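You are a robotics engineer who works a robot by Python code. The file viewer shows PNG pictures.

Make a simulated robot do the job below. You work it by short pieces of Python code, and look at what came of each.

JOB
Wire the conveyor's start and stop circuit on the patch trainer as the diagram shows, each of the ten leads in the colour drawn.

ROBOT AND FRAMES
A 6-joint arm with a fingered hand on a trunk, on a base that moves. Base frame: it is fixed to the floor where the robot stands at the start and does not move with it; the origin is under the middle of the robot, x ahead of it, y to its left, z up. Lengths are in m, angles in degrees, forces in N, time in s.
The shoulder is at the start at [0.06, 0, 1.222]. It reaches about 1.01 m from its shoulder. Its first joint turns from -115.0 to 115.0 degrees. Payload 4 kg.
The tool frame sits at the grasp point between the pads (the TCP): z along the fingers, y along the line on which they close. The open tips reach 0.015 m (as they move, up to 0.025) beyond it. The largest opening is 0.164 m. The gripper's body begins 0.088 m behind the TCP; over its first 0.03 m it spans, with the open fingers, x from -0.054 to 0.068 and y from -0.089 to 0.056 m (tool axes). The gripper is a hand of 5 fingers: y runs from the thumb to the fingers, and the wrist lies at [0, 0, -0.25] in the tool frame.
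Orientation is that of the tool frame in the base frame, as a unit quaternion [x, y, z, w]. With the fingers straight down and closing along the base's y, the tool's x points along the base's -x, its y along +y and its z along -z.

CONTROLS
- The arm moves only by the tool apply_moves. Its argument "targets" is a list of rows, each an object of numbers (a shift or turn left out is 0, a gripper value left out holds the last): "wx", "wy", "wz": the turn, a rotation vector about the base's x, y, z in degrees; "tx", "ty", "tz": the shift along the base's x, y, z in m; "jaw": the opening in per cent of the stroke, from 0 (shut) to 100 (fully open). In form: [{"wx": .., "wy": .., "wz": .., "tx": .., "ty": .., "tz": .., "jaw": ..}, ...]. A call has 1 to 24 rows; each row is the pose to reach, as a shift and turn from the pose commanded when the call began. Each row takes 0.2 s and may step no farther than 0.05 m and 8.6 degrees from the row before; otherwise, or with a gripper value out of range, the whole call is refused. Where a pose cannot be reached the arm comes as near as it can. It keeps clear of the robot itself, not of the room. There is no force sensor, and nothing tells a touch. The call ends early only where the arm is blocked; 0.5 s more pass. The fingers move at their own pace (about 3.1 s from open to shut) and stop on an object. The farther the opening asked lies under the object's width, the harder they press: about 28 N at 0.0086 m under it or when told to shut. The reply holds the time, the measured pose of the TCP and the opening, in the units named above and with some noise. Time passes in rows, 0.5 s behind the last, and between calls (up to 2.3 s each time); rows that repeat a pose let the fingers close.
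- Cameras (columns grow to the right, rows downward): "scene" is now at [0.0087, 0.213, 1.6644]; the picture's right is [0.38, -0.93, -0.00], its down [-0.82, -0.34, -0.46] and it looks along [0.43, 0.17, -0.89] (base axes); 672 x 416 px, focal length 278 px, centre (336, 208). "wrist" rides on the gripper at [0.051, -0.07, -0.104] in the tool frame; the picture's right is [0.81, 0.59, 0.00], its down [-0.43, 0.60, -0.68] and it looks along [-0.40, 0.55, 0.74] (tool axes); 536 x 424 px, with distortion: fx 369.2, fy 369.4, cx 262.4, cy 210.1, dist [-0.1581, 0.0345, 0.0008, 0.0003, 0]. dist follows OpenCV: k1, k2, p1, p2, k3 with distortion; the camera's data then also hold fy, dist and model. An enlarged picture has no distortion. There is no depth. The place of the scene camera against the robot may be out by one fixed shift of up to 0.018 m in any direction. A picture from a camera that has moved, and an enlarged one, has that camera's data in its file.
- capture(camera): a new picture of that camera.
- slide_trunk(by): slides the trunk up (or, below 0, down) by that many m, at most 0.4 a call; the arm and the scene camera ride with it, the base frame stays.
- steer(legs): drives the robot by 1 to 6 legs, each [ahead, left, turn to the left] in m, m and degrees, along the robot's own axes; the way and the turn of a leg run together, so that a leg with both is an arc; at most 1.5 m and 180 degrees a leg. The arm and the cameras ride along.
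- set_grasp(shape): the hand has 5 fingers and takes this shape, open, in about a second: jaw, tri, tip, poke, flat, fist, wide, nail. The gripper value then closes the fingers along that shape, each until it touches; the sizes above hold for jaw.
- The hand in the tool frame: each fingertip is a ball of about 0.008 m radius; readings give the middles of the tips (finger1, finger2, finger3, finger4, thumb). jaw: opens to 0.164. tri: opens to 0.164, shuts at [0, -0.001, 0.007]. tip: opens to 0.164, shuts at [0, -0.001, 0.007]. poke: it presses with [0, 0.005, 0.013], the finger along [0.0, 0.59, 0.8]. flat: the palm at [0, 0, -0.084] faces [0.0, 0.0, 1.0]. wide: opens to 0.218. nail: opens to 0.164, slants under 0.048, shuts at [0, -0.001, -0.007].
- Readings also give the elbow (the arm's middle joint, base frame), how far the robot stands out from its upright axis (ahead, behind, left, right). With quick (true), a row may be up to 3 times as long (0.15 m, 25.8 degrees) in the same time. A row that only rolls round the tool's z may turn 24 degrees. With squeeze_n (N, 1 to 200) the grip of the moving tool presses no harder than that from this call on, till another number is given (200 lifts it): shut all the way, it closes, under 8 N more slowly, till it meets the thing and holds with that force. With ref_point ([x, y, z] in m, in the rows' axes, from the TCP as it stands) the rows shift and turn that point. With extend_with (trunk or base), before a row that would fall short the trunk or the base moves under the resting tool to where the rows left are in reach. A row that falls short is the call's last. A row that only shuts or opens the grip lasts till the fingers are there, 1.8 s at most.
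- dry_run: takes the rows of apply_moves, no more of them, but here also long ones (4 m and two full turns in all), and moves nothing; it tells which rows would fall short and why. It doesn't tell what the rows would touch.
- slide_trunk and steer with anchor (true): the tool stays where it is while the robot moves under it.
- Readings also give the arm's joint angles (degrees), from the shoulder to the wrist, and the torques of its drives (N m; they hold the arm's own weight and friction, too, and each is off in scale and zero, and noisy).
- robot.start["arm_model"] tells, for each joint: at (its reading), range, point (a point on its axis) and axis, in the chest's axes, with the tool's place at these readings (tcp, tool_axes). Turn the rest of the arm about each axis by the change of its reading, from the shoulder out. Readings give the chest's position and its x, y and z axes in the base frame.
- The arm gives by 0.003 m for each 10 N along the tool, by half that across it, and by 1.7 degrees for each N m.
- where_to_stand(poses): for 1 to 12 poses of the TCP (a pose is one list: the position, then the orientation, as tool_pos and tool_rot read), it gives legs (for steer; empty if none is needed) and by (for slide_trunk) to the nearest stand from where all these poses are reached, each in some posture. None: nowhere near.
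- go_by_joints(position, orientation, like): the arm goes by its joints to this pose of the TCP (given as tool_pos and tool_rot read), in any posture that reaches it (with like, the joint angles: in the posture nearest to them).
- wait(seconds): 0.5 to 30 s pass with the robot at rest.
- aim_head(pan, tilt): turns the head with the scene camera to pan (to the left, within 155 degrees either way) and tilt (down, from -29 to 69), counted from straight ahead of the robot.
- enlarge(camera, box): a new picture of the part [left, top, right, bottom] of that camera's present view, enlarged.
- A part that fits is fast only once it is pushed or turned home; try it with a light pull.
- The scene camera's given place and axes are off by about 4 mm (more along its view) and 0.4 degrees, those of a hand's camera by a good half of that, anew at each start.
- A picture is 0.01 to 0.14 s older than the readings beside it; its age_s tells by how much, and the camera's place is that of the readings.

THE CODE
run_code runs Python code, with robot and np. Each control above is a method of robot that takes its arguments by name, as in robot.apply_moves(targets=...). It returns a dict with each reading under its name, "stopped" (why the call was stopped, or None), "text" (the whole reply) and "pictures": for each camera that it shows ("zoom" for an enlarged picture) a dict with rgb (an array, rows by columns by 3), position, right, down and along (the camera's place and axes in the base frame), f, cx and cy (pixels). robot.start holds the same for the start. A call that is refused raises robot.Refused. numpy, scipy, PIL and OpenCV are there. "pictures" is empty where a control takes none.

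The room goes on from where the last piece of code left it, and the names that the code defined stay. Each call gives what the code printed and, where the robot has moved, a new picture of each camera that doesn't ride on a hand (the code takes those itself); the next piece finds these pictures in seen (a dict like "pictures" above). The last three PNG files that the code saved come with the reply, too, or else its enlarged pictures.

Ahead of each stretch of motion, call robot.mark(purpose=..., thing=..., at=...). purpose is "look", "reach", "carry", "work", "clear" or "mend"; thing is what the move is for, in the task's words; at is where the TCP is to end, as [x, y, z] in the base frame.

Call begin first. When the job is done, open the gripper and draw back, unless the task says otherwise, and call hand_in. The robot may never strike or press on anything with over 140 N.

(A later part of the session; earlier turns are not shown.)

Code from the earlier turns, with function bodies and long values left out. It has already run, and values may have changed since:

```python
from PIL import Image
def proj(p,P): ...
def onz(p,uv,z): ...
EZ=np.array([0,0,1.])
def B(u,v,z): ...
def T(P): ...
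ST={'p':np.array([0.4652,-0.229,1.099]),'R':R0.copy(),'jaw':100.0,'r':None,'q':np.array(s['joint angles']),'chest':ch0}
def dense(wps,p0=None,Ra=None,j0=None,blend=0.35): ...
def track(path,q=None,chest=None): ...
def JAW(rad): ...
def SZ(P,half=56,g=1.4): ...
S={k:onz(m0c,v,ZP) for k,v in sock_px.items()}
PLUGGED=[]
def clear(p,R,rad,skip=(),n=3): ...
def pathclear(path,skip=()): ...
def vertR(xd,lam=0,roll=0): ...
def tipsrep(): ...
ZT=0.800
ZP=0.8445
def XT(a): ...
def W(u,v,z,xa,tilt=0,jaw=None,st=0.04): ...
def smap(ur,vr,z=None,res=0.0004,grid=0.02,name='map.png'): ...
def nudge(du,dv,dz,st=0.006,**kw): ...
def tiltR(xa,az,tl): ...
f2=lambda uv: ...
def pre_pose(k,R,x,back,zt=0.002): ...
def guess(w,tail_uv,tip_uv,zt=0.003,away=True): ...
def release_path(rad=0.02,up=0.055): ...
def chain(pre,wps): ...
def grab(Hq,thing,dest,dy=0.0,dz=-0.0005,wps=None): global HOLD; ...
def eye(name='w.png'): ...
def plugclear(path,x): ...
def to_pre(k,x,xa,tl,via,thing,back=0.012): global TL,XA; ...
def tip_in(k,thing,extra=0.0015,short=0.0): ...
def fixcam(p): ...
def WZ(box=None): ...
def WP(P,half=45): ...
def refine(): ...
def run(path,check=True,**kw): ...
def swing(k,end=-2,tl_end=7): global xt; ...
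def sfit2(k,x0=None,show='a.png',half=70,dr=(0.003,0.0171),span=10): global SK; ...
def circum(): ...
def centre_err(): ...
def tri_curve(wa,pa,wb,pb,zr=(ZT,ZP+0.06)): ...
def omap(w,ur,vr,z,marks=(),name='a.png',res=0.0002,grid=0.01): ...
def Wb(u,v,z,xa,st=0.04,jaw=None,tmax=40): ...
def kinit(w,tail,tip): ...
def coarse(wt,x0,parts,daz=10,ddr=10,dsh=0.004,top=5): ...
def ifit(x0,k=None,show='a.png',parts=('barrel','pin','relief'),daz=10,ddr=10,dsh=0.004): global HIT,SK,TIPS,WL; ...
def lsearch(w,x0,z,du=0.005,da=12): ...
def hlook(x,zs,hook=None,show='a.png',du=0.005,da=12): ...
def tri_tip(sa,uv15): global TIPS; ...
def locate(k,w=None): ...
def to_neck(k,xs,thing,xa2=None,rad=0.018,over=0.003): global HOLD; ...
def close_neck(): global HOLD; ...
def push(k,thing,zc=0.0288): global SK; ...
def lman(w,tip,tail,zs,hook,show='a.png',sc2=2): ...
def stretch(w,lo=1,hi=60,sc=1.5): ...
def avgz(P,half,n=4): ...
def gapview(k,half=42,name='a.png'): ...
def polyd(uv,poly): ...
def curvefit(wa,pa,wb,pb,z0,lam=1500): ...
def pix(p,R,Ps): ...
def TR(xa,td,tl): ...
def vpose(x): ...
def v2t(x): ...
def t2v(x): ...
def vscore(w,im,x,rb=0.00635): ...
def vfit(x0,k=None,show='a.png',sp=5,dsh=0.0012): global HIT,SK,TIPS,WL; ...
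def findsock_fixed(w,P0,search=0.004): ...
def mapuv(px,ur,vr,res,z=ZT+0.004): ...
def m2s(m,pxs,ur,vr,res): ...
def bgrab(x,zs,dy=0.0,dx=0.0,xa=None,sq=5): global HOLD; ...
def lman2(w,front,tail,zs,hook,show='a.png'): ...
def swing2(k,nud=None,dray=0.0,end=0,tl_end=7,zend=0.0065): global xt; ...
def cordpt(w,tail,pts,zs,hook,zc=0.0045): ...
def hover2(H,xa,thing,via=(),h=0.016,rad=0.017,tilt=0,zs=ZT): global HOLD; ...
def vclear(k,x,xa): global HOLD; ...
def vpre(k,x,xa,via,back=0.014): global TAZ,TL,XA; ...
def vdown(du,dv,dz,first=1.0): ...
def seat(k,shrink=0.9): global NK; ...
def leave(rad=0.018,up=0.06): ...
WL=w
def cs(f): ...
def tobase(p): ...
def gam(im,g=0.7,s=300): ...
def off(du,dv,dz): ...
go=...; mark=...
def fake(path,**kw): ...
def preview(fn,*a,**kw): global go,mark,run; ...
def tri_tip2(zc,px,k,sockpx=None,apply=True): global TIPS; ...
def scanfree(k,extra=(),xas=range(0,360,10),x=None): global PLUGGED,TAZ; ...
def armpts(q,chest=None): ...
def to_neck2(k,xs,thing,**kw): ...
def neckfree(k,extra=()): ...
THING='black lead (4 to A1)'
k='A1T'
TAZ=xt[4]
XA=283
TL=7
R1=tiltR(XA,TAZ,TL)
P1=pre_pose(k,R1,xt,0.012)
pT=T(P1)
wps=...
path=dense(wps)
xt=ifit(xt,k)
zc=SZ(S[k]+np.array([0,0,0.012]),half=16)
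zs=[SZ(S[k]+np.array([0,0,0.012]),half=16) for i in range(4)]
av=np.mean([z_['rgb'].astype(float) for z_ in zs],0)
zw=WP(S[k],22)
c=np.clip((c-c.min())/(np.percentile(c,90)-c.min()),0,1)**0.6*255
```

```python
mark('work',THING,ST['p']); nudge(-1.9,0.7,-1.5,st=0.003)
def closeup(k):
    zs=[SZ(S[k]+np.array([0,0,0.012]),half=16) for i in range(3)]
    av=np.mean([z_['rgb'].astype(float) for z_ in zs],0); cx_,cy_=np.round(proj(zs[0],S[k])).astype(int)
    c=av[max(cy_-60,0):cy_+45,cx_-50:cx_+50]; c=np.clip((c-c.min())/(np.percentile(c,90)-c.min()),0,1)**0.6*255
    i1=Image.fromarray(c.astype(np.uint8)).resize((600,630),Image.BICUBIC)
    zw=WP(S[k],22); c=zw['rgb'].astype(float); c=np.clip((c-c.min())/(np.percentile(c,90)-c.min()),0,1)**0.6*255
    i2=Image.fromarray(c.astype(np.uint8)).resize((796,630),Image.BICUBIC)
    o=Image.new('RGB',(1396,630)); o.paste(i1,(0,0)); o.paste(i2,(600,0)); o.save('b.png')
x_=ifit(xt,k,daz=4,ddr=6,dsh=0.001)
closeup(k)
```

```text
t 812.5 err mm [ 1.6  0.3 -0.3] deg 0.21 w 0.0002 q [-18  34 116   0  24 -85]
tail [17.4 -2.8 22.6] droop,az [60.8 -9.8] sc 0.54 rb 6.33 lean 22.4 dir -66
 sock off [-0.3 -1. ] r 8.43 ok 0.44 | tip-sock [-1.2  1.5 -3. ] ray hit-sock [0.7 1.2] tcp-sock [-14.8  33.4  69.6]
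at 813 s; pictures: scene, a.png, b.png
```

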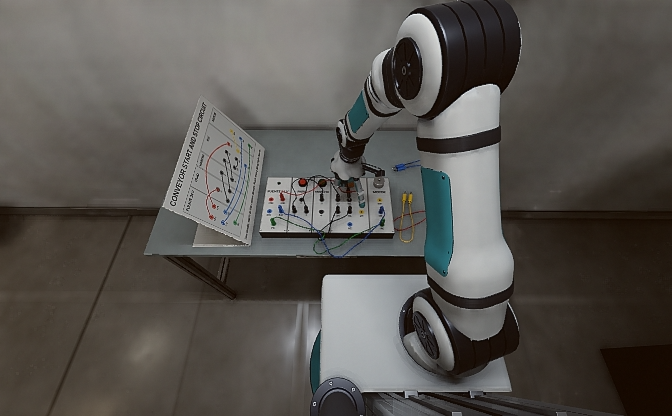

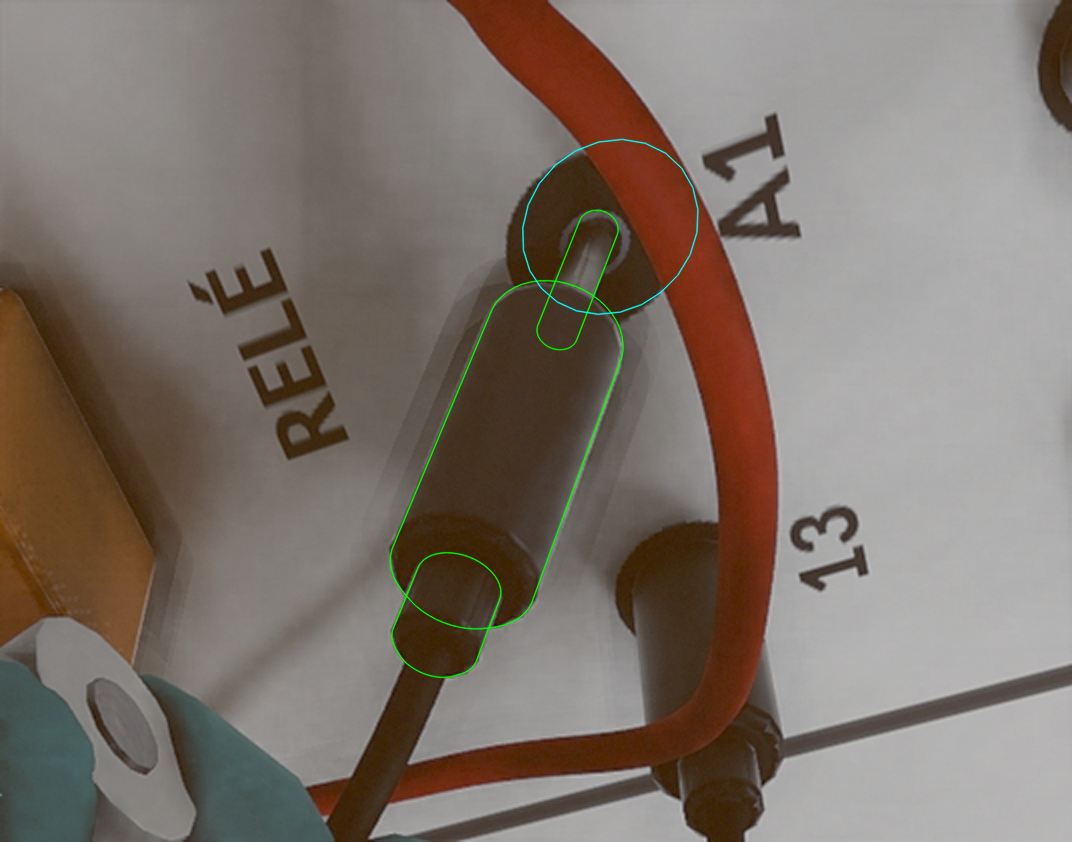

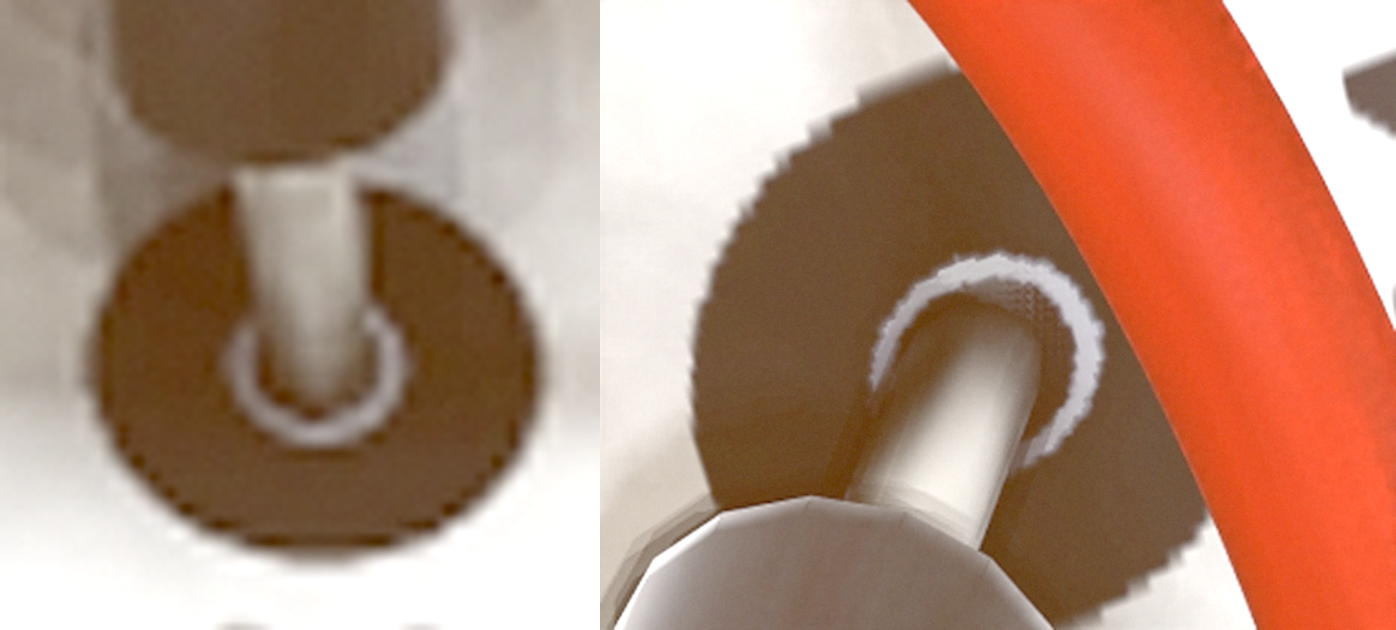

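```python
SK=onz(WL,f2((594,243)),ZP); print(np.round((T(SK)-T(S[k]))*1000,1))
def swing3(k,dzs=(0.0,0.4,0.3,-0.6,-2.0),end=0,do=True):
    """as swing2, but the heights are given from where the hand stands"""
    global go,mark
    cap={}
    g0,m0=go,mark
    go=lambda w_,**kw: cap.update(w=w_); mark=lambda *a,**k:None
    try: swing2(k,None,0.0,end)
    finally: go,mark=g0,m0
    w_=[list(e) for e in cap['w']]
    for e,dz in zip(w_,dzs):
        e[0]=e[0].copy(); e[0][2]=ST['p'][2]+dz*0.001
    print([np.round((T(e[0])-T(ST['p']))*1000,1).tolist() for e in w_])
    if do:
        mark('work',THING,w_[-1][0]); go([tuple(e) for e in w_])
swing3(k,dzs=(-0.5,-0.5,-0.8,-1.6,-3.0))
xs=sfit2(k,dr=(0.001,0.012))
zc=SZ(S[k]+np.array([0,0,0.025]),half=22); Image.fromarray(gam(zc['rgb'])).save('b.png')
```

```text
[-1.   0.6  0. ]
[[3.1, -3.1, 2.3], [4.1, -6.0, 2.0], [5.0, -9.0, 1.3], [6.0, -12.0, 0.4], [7.0, -15.0, -0.9]]
[[3.1, -3.1, -0.5], [4.1, -6.0, -0.5], [5.0, -9.0, -0.8], [6.0, -12.0, -1.6], [7.0, -15.0, -3.0]]
t 813.7 err mm [ 1.8  1.2 -0.8] deg 0.25 w 0.0002 q [-18  32 119   1  22 -85]
depth 4.3 lean [-3.6 -0.4] sc 1.15 r 8.19 ok 0.49 | rear-sock [ 2.8  0.3 41.6] tcp-sock [-7.8 18.  66.1] neck in tool [21.9 -7.  18.3]
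at 814 s; pictures: scene, a.png, b.png
```

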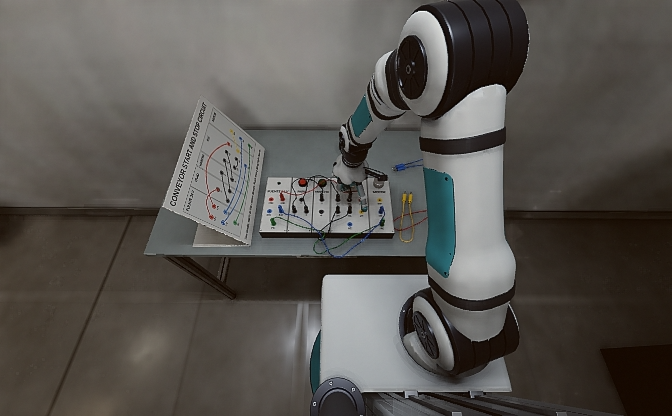

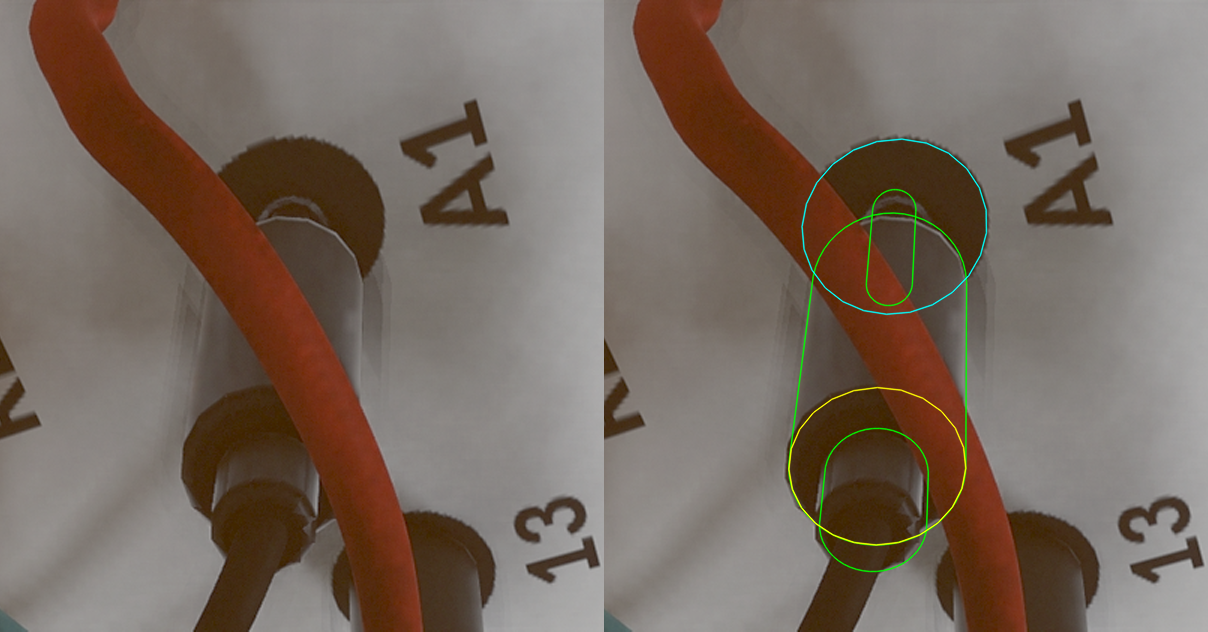

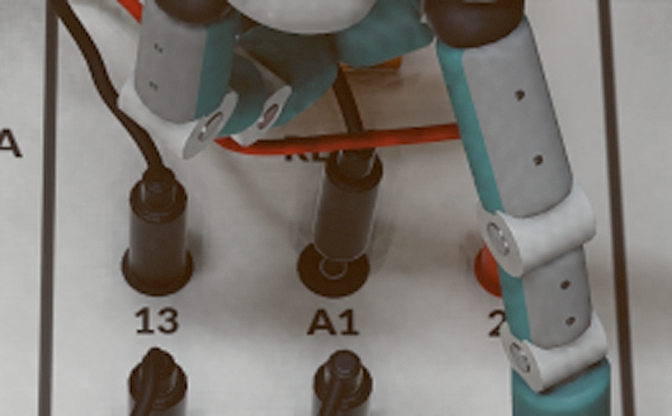

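```python
pth=to_neck2(k,xs,THING,xa2=281)
mark('reach',THING,pth[-1][0]); run(pth); HOLD=False
xs=sfit2(k,dr=(0.002,0.006))
w=eye()
```

```text
[[-9.7, 16.8, 66.9], [-9.4, 16.1, 66.1], [-7.4, 11.7, 60.7], [-4.6, 5.2, 52.8], [-2.2, -0.3, 46.2]] [((0.0072, 'relay', 'tip198'), 4), ((0.013, 'plug 13', 'tip126'), 3)]
t 815.8 err mm [ 0.4 -0.1 -0.9] deg 0.03 w 0.02 q [-18  36 116   0  28 -83]
depth 3.4 lean [-0.2 -5.8] sc 0.97 r 8.15 ok 0.65 | rear-sock [ 0.2  4.6 42.4] tcp-sock [-0.6 -0.  45.3] neck in tool [-4.8 -1.7 -0.7]
at 816 s; pictures: scene, a.png, w.png
```

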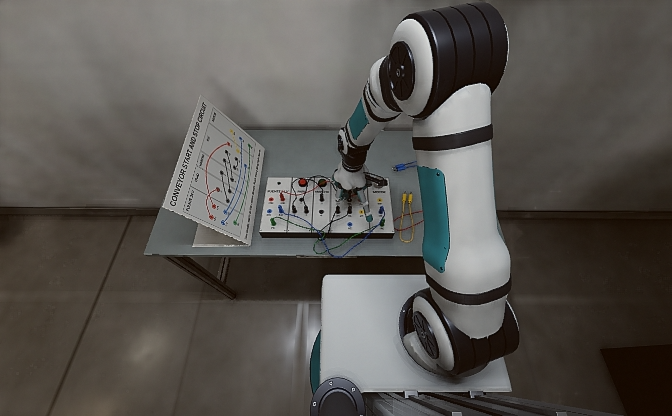

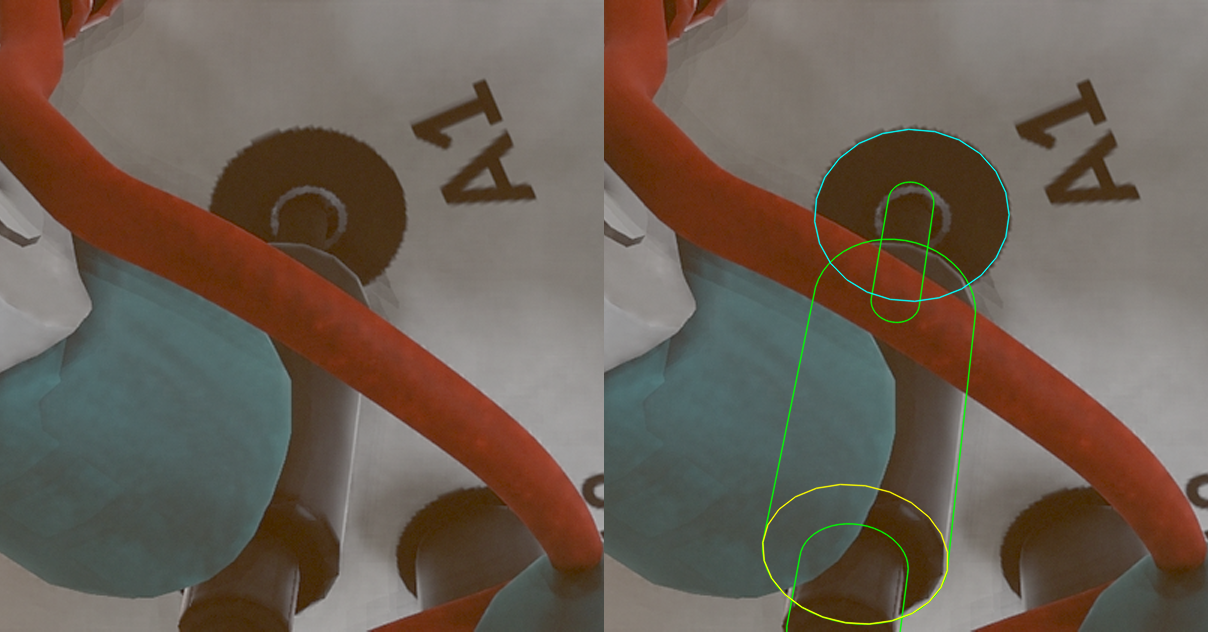

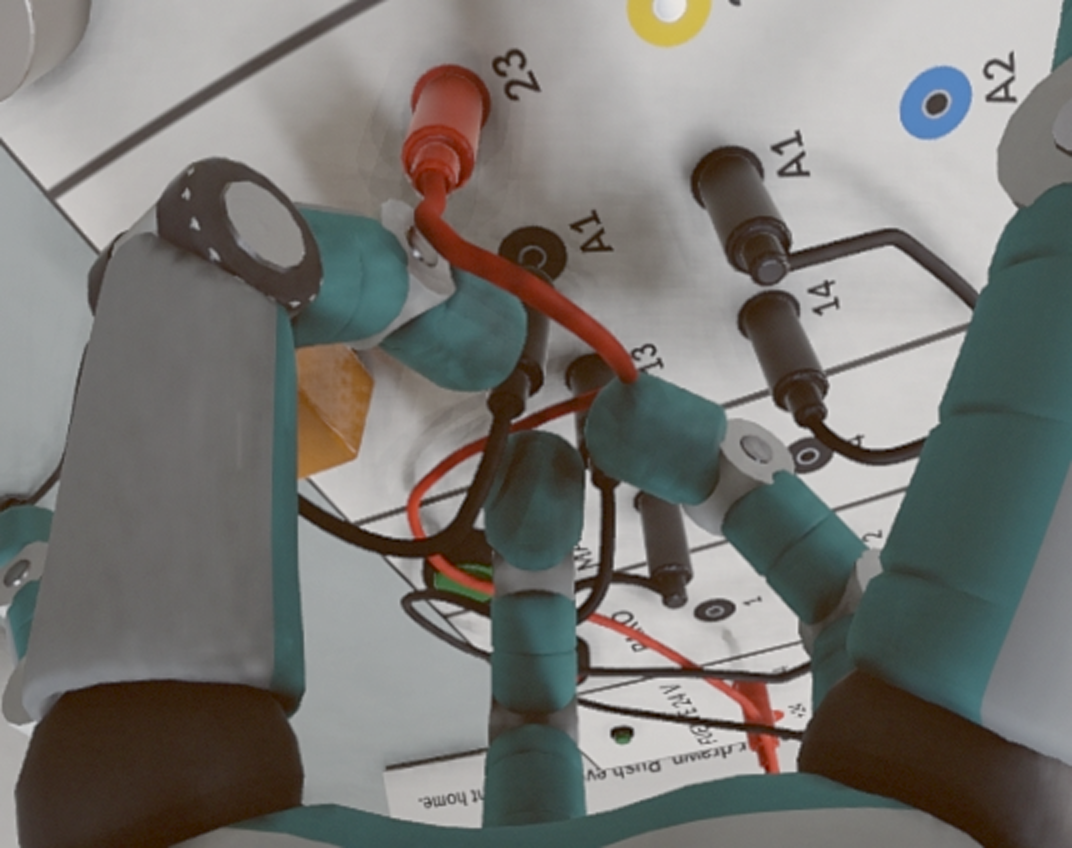

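```python
print(clear(SK+EZ*0.034,vertR(XT(281)),0.009,skip=('plug '+k,)))
ok=seat(k); print(ok); tipsrep()
```

```text
[(0.0066, 'plug 13', 'f126'), (0.0077, 'plug 23', 'f270'), (0.016, 'plug 14', 'f54')]
t 817.2 err mm [ 1.6  0.5 -0.9] deg 0.07 w 0.0 q [-18  36 115   0  28 -83]
cup [-4.  -0.3] r 9.3 z -6.5 off socket [0.9 8.9] height 45.3
cup [-4.  -0.3] r 9.3 z -6.5 off socket [-1.   8.3] height 45.3
t 819.1 err mm [1.7 1.3 7.3] deg 0.27 w 0.0011 q [-18  38 116   0  26 -83]
cup [-1.8  1.1] r 8.9 z -7.2 off socket [-0.8 -1.7] height 34.1
[-0.4 -0.5  0. ] 0.007831840348349436 0.6944444444444444
True
tips r [94.8  8.4 10.8 94.9  7.7] az [ -17.5   47.9  122.5 -161.8  -91.5] z [ 4.  -6.1 -7.5  4.  -8. ] tcp [0.2591 0.0045 0.8786] tq [0.48, -15.37, -0.36, -0.61]
at 820 s; pictures: scene, a.png
```

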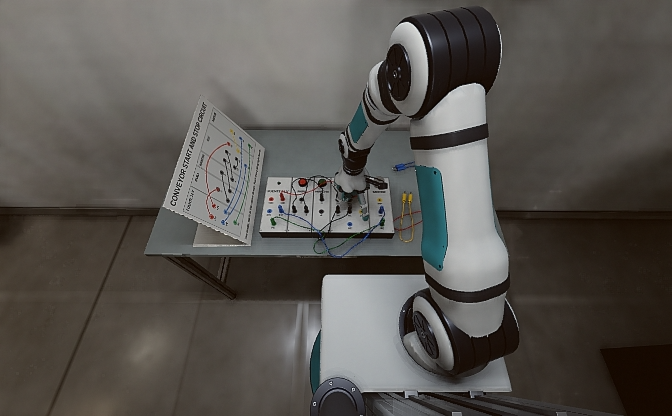

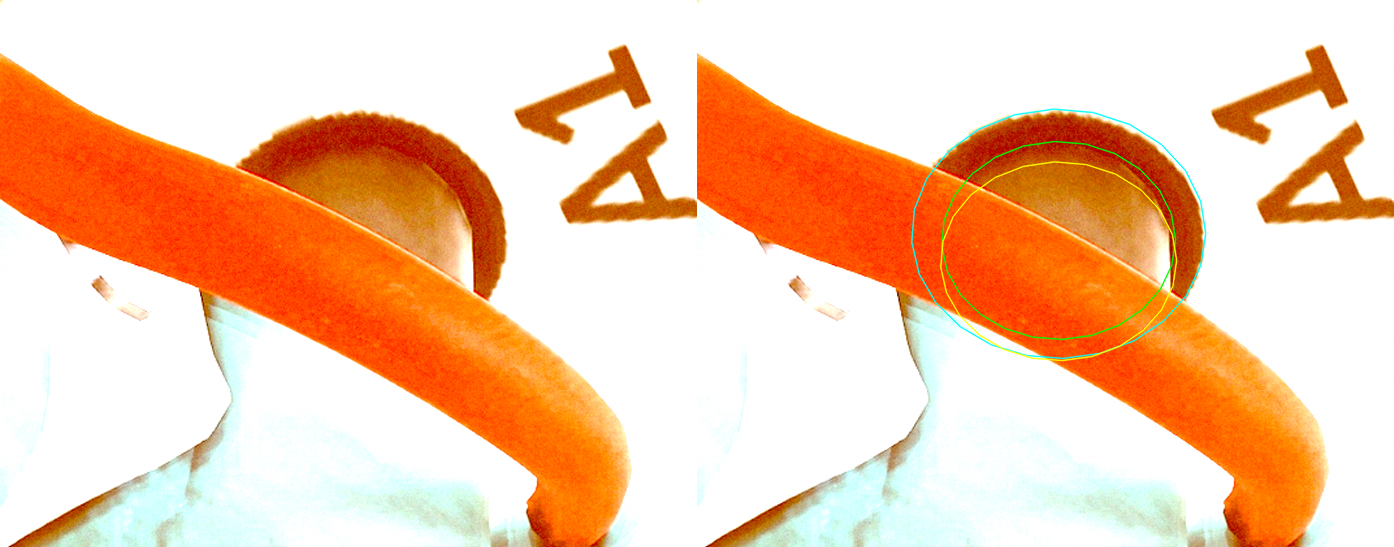

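```python
PLUGGED.append(k); HOLD=False
pre=leave()
mark('clear',THING,pre[-1][0]); run(pre[:5])
w=eye()
zc=SZ(S[k]+np.array([0,0,0.04]),half=30); Image.fromarray(gam(zc['rgb'])).save('b.png')
```

```text
t 821.0 err mm [1.9 0.3 0.1] deg 0.23 w 0.0221 q [-18  32 118   0  30 -83]
at 821 s; pictures: scene, w.png, b.png
```

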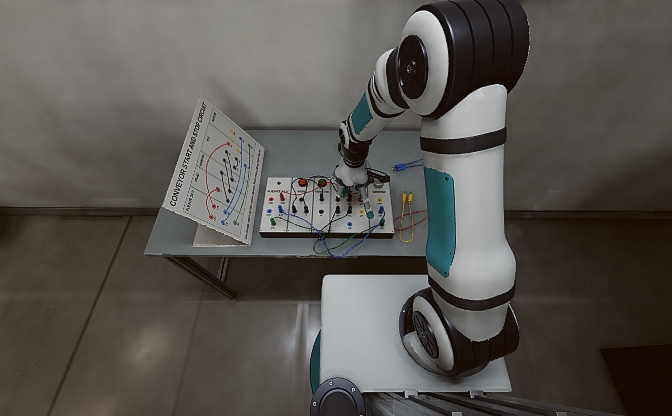

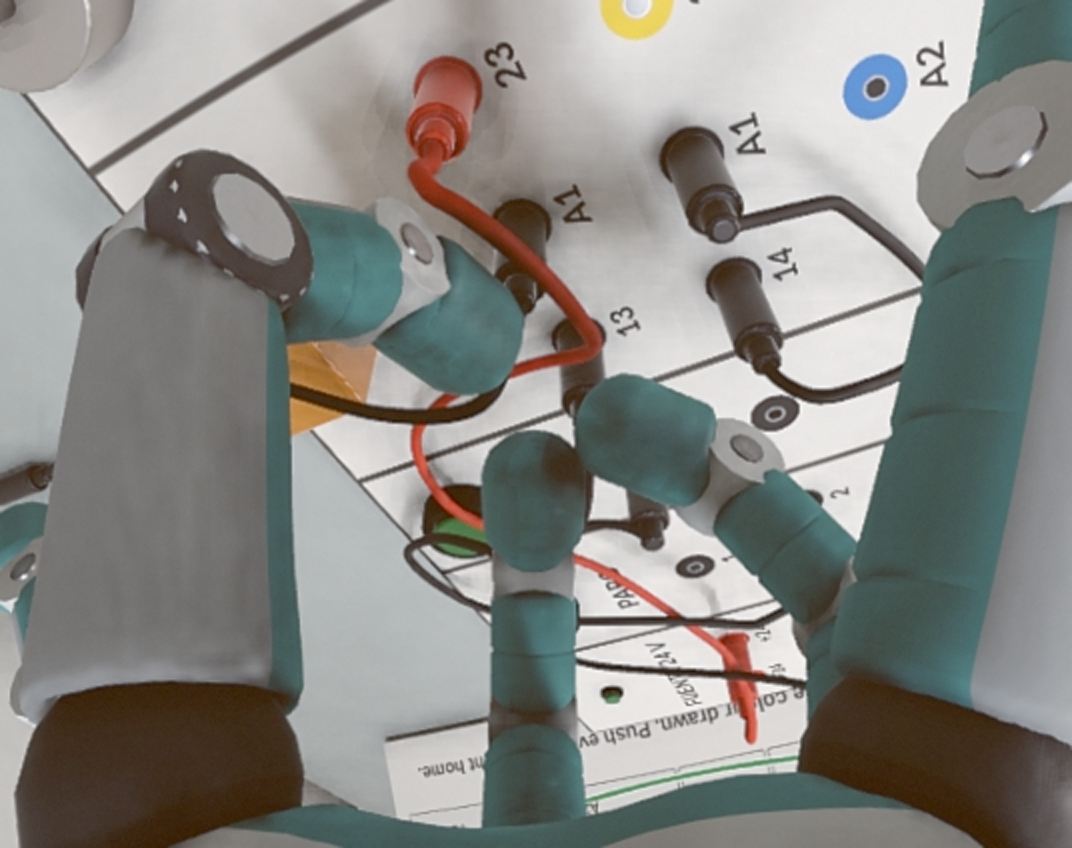

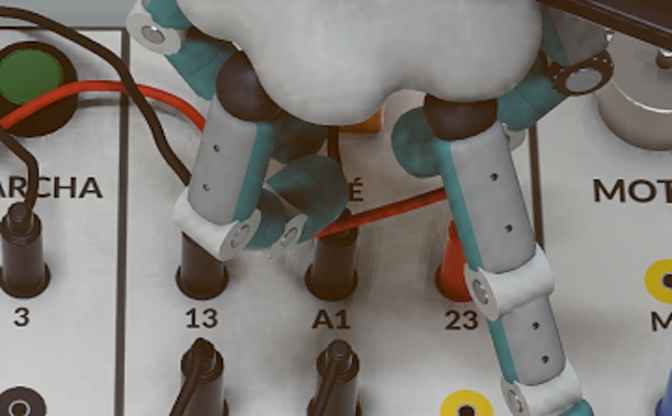

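```python
wb=tobase(w)
print(T(onz(wb,f2((50,472)),0.806)),T(onz(wb,f2((5,490)),0.806)))
tl_=T(onz(wb,f2((50,472)),0.806))
path=dense([W(0.258,0.015,0.96,278,0,JAW(0.016),0.03),W(0.265,0.07,0.985,220,0,None,0.035),W(tl_[0]-0.01,tl_[1]-0.04,0.97,120,0,None,0.035),W(tl_[0]-0.005,tl_[1]-0.03,0.93,85,0,None,0.03)])
print(len(path),track(path)[1:],pathclear(path,skip=('bench',)))
mark('reach',THING,B(tl_[0]-0.005,tl_[1]-0.026,0.803)); run(path)
w=WZ(); Image.fromarray(gam(w['rgb'],0.7,300)).resize((1072,848),Image.BICUBIC).save('w.png')
m=smap((0.15,0.5),(0.05,0.38),z=0.805,res=0.0004)
```

```text
[0.2228 0.2576 0.806 ] [0.224  0.2906 0.806 ]
27 (np.float64(7.686810658001292), np.float64(22.335904884640314)) [((0.0394, 'wall', 'tip-18'), 26), ((0.0459, 'plug A1T', 'tip54'), 0)]
t 827.6 err mm [ 0.8  0.8 -1.1] deg 0.28 w 0.0162 q [-15  59  64   0  57 111]
at 828 s; pictures: scene, w.png, map.png
```

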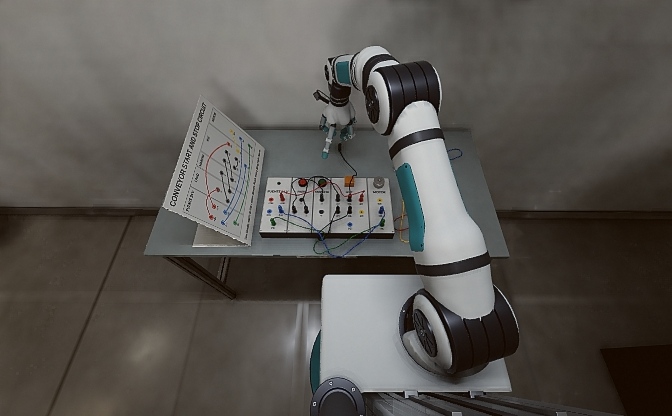

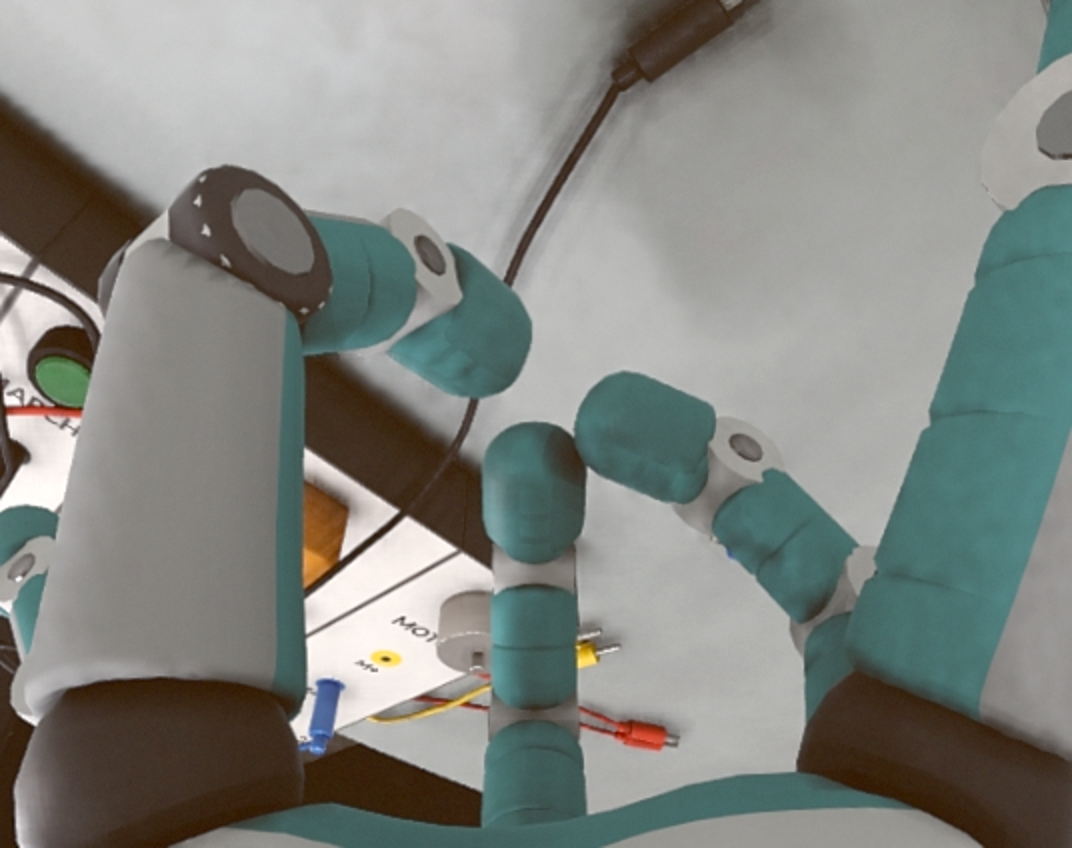

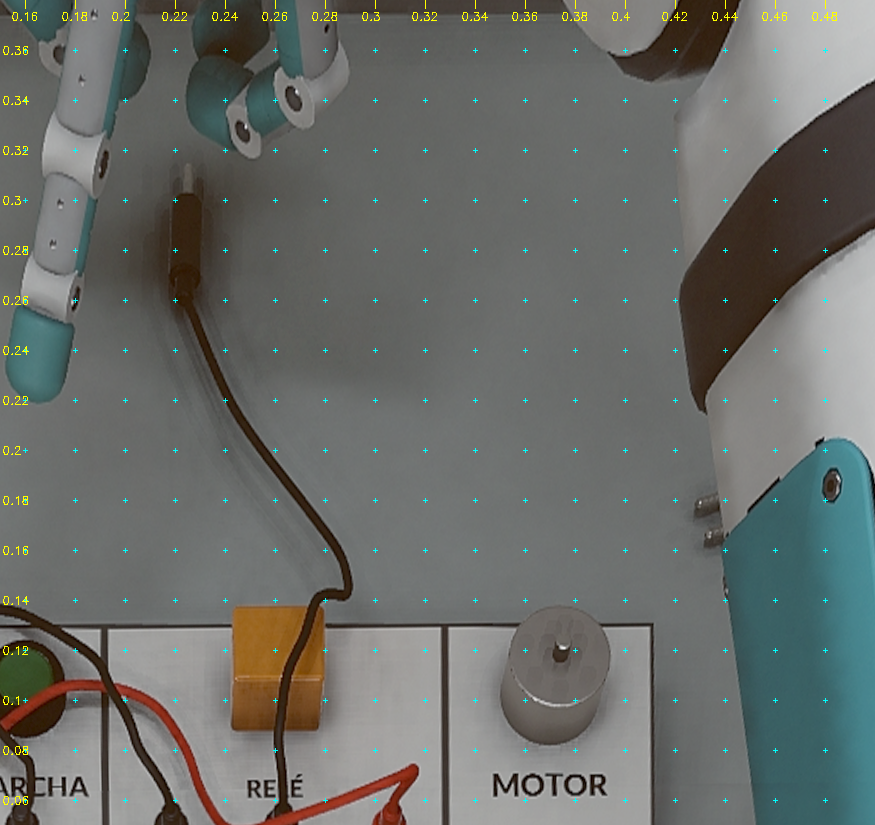

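```python
k='4'
for xa in (113,118,123,128,133): print(xa,clear(*W(0.2335,0.2377,0.803,xa)[:2],0.017,skip=('bench',)))
XG=126
path=dense([W(0.232,0.237,0.87,XG-3,0,JAW(0.017),0.03),W(0.2335,0.2377,0.819,XG,0,None,0.018)])
print(len(path),track(path)[1:],pathclear(path,skip=('bench',)))
if pathclear(path,skip=('bench',))[0][0][0]>=0.0095:
    run(path)
    w=WZ(); Image.fromarray(gam(w['rgb'],0.7,300)).resize((1072,848),Image.BICUBIC).save('w.png')
```

```text
113 [(0.0111, 'box', 'tip198'), (0.0368, 'relay', 'f198'), (0.055, 'wall', 'tip-18')]
118 [(0.0125, 'box', 'tip198'), (0.0379, 'relay', 'f198'), (0.062, 'wall', 'tip-18')]
123 [(0.0147, 'box', 'tip198'), (0.0396, 'relay', 'f198'), (0.0697, 'wall', 'tip-18')]
128 [(0.0178, 'box', 'tip198'), (0.0421, 'relay', 'f198'), (0.0779, 'wall', 'tip-18')]
133 [(0.0217, 'box', 'tip198'), (0.0455, 'relay', 'f198'), (0.0757, 'motor', 'tip198')]
8 (np.float64(8.066597011632624), np.float64(24.29367758516512)) [((0.0156, 'box', 'tip198'), 6), ((0.0164, 'box', 'tip198'), 7)]
t 829.6 err mm [ 0.7 -0.3 -0.7] deg 0.23 w 0.018 q [-14  72  57   0  51  68]
at 830 s; pictures: scene, w.png
```

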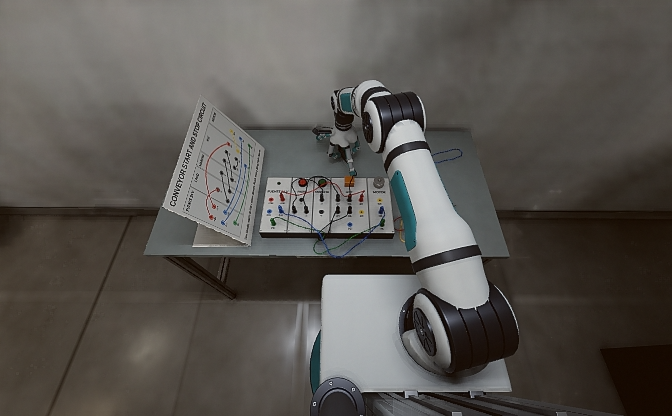

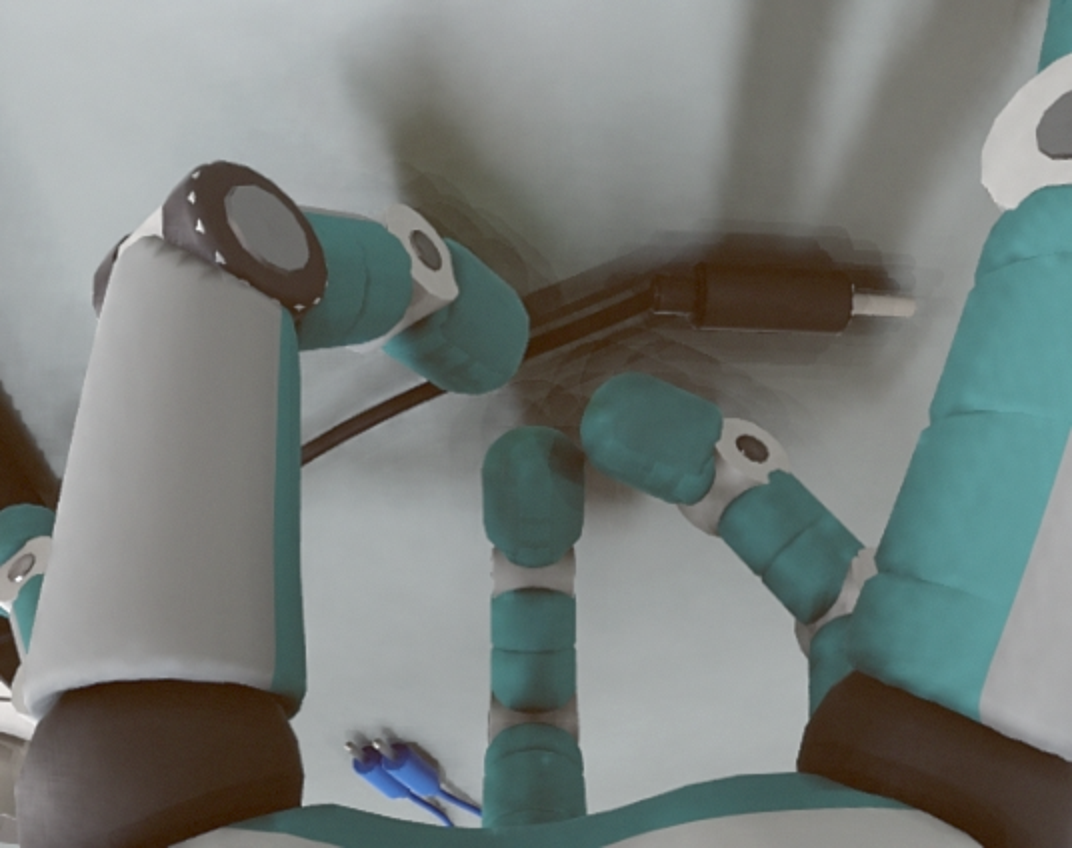

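```python
H,a=cordpt(w,(655,296),[(600,320),(560,336),(528,349),(440,387),(380,412)],ZT,0.0355,zc=0.006)
wps=[W(0.232,0.218,0.90,133,0,None,0.025),W(0.215,0.155,0.975,172,0,None,0.03),W(0.185,0.085,1.0,220,0,None,0.03),W(0.165,0.02,0.995,255,0,None,0.03)]
pth=dense(wps,p0=B(0.234,0.238,0.843)); print(track(pth)[1:],pathclear(pth))
grab(H,THING,wps[-1][0],wps=wps)
w=eye()
m=smap((0.0,0.4),(-0.14,0.25),z=0.87,res=0.0005)
```

```text
hook [0.2355 0.2352 0.803 ] cord dir 118 s [ 8. 19. 28. 35. 55. 71.] in tool [-2.5 -0.3 15.3]
(np.float64(6.85430877845738), np.float64(28.061503059847205)) [((0.0237, 'relay', 'tip198'), 0), ((0.0252, 'relay', 'tip198'), 1)]
t 831.7 err mm [2.2 0.2 1.3] deg 0.39 w 0.0 q [-13  73  56   0  50  68]
tips r [117.7   7.6   6.5 119.3   6.4] az [ -18.3   43.9  140.6 -161.8  -96.2] z [-10.6  -5.   -3.7 -11.1  -5.1] tcp [0.237  0.2358 0.8038] tq [-0.63, -37.1, -0.13, -7.63]
t 836.9 err mm [ 2.1  1.3 -2.8] deg 0.27 w 0.0 q [-27  29 108   0  44 -48]
at 841 s; pictures: scene, w.png, map.png
```

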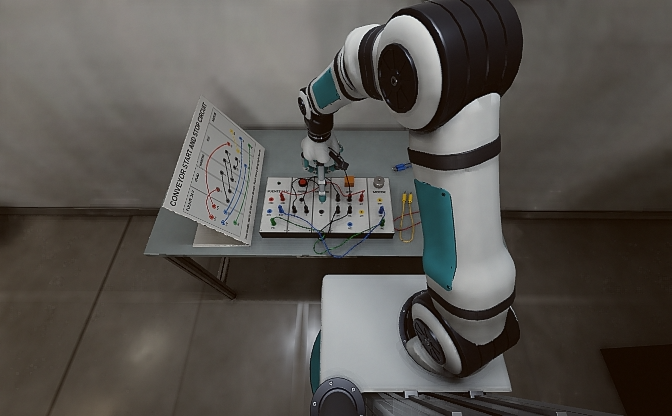

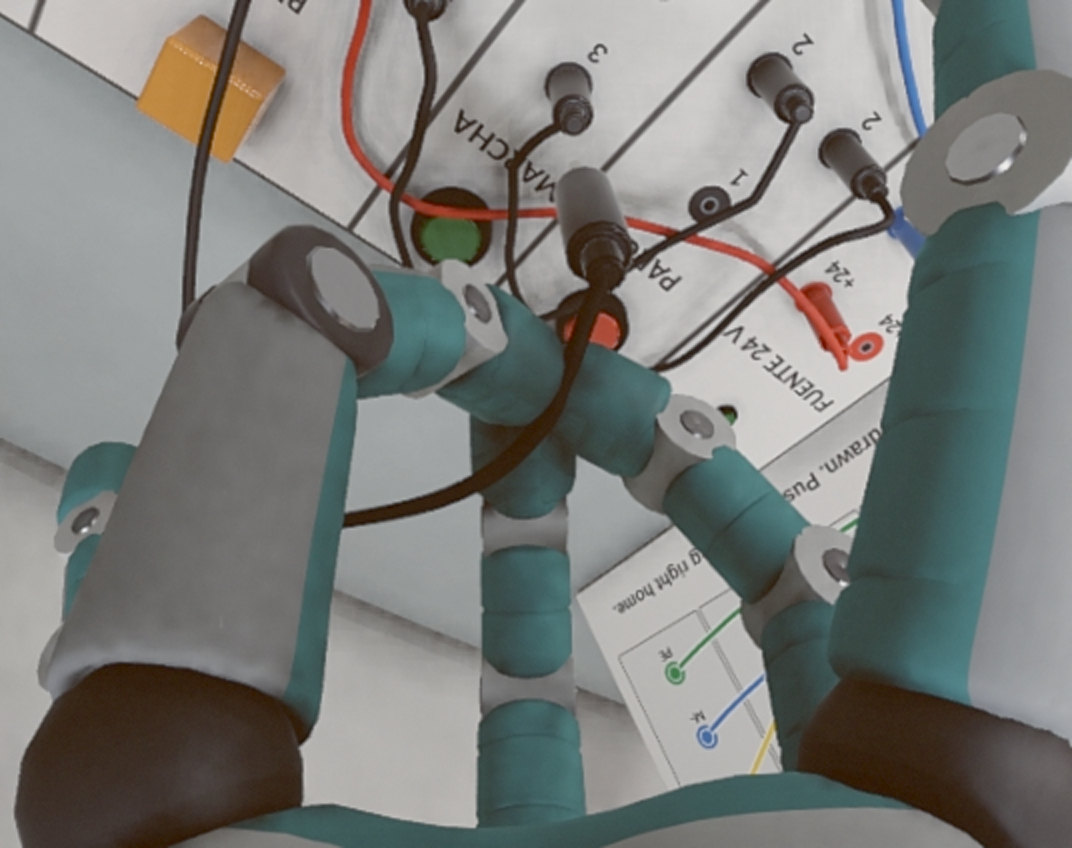

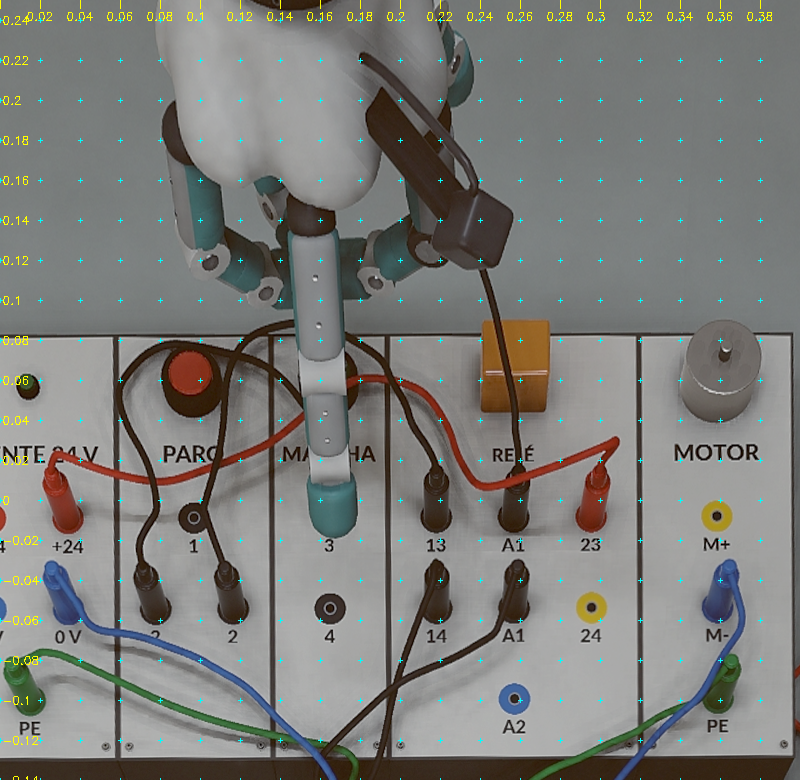

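```python
w=eye()
xt=vfit(guess(w,f2((608,273)),f2((577,165)),0.012,True),sp=8); xt=vfit(xt,sp=4)
for xa in (245,250,255,260,265,270,275): print(xa,vclear(k,xt,xa))
```

```text
tail [20.3 -6.5 10.8] droop,az [ 87.9 167.6] sc 1.44 lean 1.8 dir 85
tail [20.4 -6.7 10.4] droop,az [ 88.  165.4] sc 1.42 lean 1.8 dir 87
245 ((0.0045, 'plug 13', 'f198', 3), 30)
250 ((0.0046, 'relay', 'tip198', 4), 30)
255 ((0.0072, 'relay', 'tip198', 4), 30)
260 ((0.0112, 'plug 3', 'tip126', 1), 30)
265 ((0.0123, 'plug 14', 'f270', 5), 30)
270 ((0.012, 'plug 14', 'f270', 5), 30)
275 ((0.0096, 'marcha', 'tip198', 3), 30)
at 841 s; pictures: w.png, a.png
```

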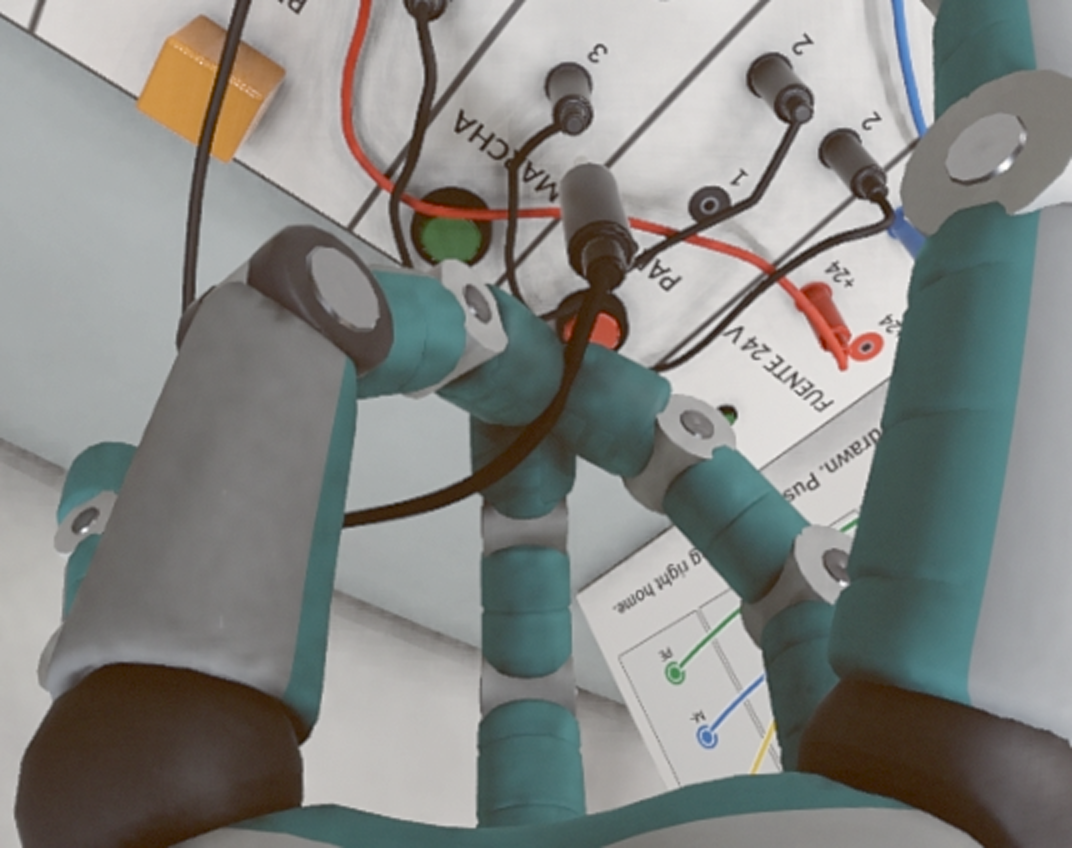

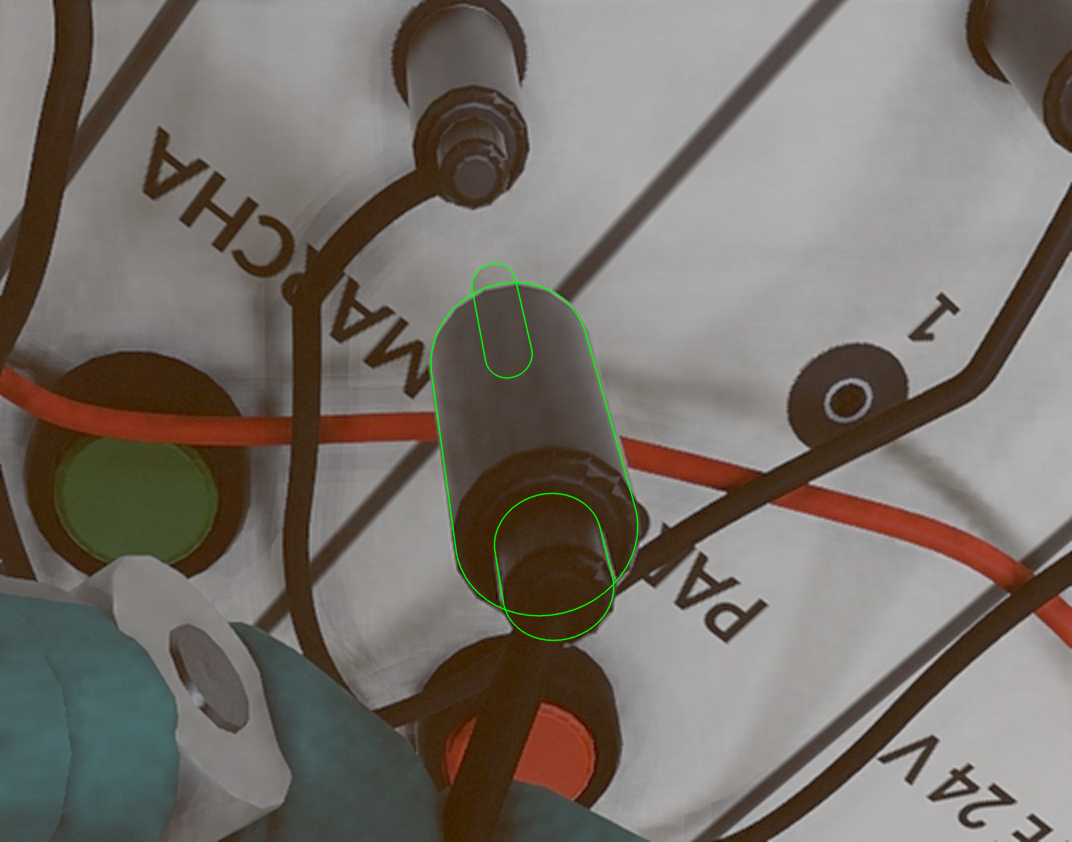

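```python
def vpre2(k,x,xa,via=(),h=0.007,up=0.028):
    global XA,TL,TAZ
    XA=xa; TL=0; TAZ=float(np.degrees(np.arctan2(x[1],x[0]))); R1=vertR(XT(XA))
    x_=x.copy(); x_[3]=90
    P1=pre_pose(k,R1,x_,0.0)+EZ*h
    path=dense(list(via)+[(P1+EZ*up,R1,None,0.018),(P1,R1,None,0.01)])
    pc=pathclear(path); pl=plugclear(path,x); print(np.round(T(P1),4),len(path),track(path)[1:],pc,pl)
    if pc[0][0][0]<0.002 or pl[0][0]<0.002: raise RuntimeError('tight')
    mark('carry',THING,P1); run(path)
vpre2(k,xt,265,[W(0.161,-0.018,0.975,265,0,None,0.02)])
```

```text
[ 0.1582 -0.0192  0.9159] 7 (np.float64(3.0595445433644457), np.float64(33.008486466195606)) [((0.0246, 'plug 3', 'tip126'), 6), ((0.0328, 'plug 3', 'tip126'), 5)] [(0.007, 'box', 6), (0.0166, 'box', 5)]
t 842.6 err mm [ 1.3  1.3 -1.1] deg 0.47 w 0.0 q [-30  34 113   0  32 -54]
at 844 s; pictures: scene
```

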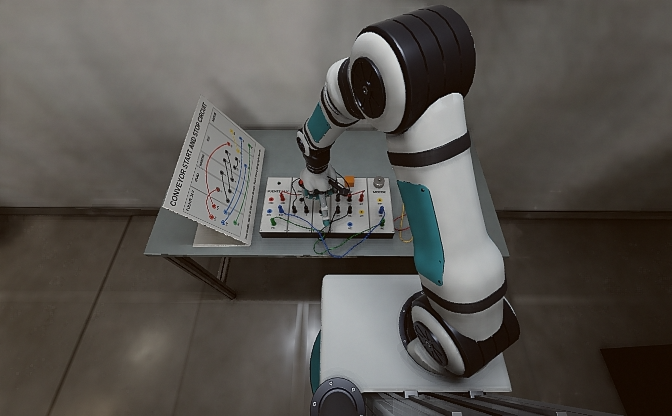

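```python
xt=vfit(xt,k,sp=5); xt=vfit(xt,k,sp=3)
zc=SZ(S[k]+np.array([0,0,0.02]),half=20); Image.fromarray(gam(zc['rgb'])).save('b.png')
w=eye()
```

```text
tail [20.7 -7.7  8.7] droop,az [ 88.5 151.6] sc 1.43 lean 1.1 dir 105
 sock off [-0.4  1. ] r 8.11 ok 0.74 | tip-sock [2.4 0.9 9.8] ray hit-sock [-0.7  2.6] tcp-sock [-3.2 21.3 70.3]
tail [20.9 -8.7  7.1] droop,az [ 88.9 119.7] sc 1.43 lean 0.6 dir 154
 sock off [-0.4  1. ] r 8.11 ok 0.74 | tip-sock [ 3.1 -0.1 11.4] ray hit-sock [-0.5  2. ] tcp-sock [-3.2 21.3 70.3]
at 845 s; pictures: a.png, b.png, w.png
```

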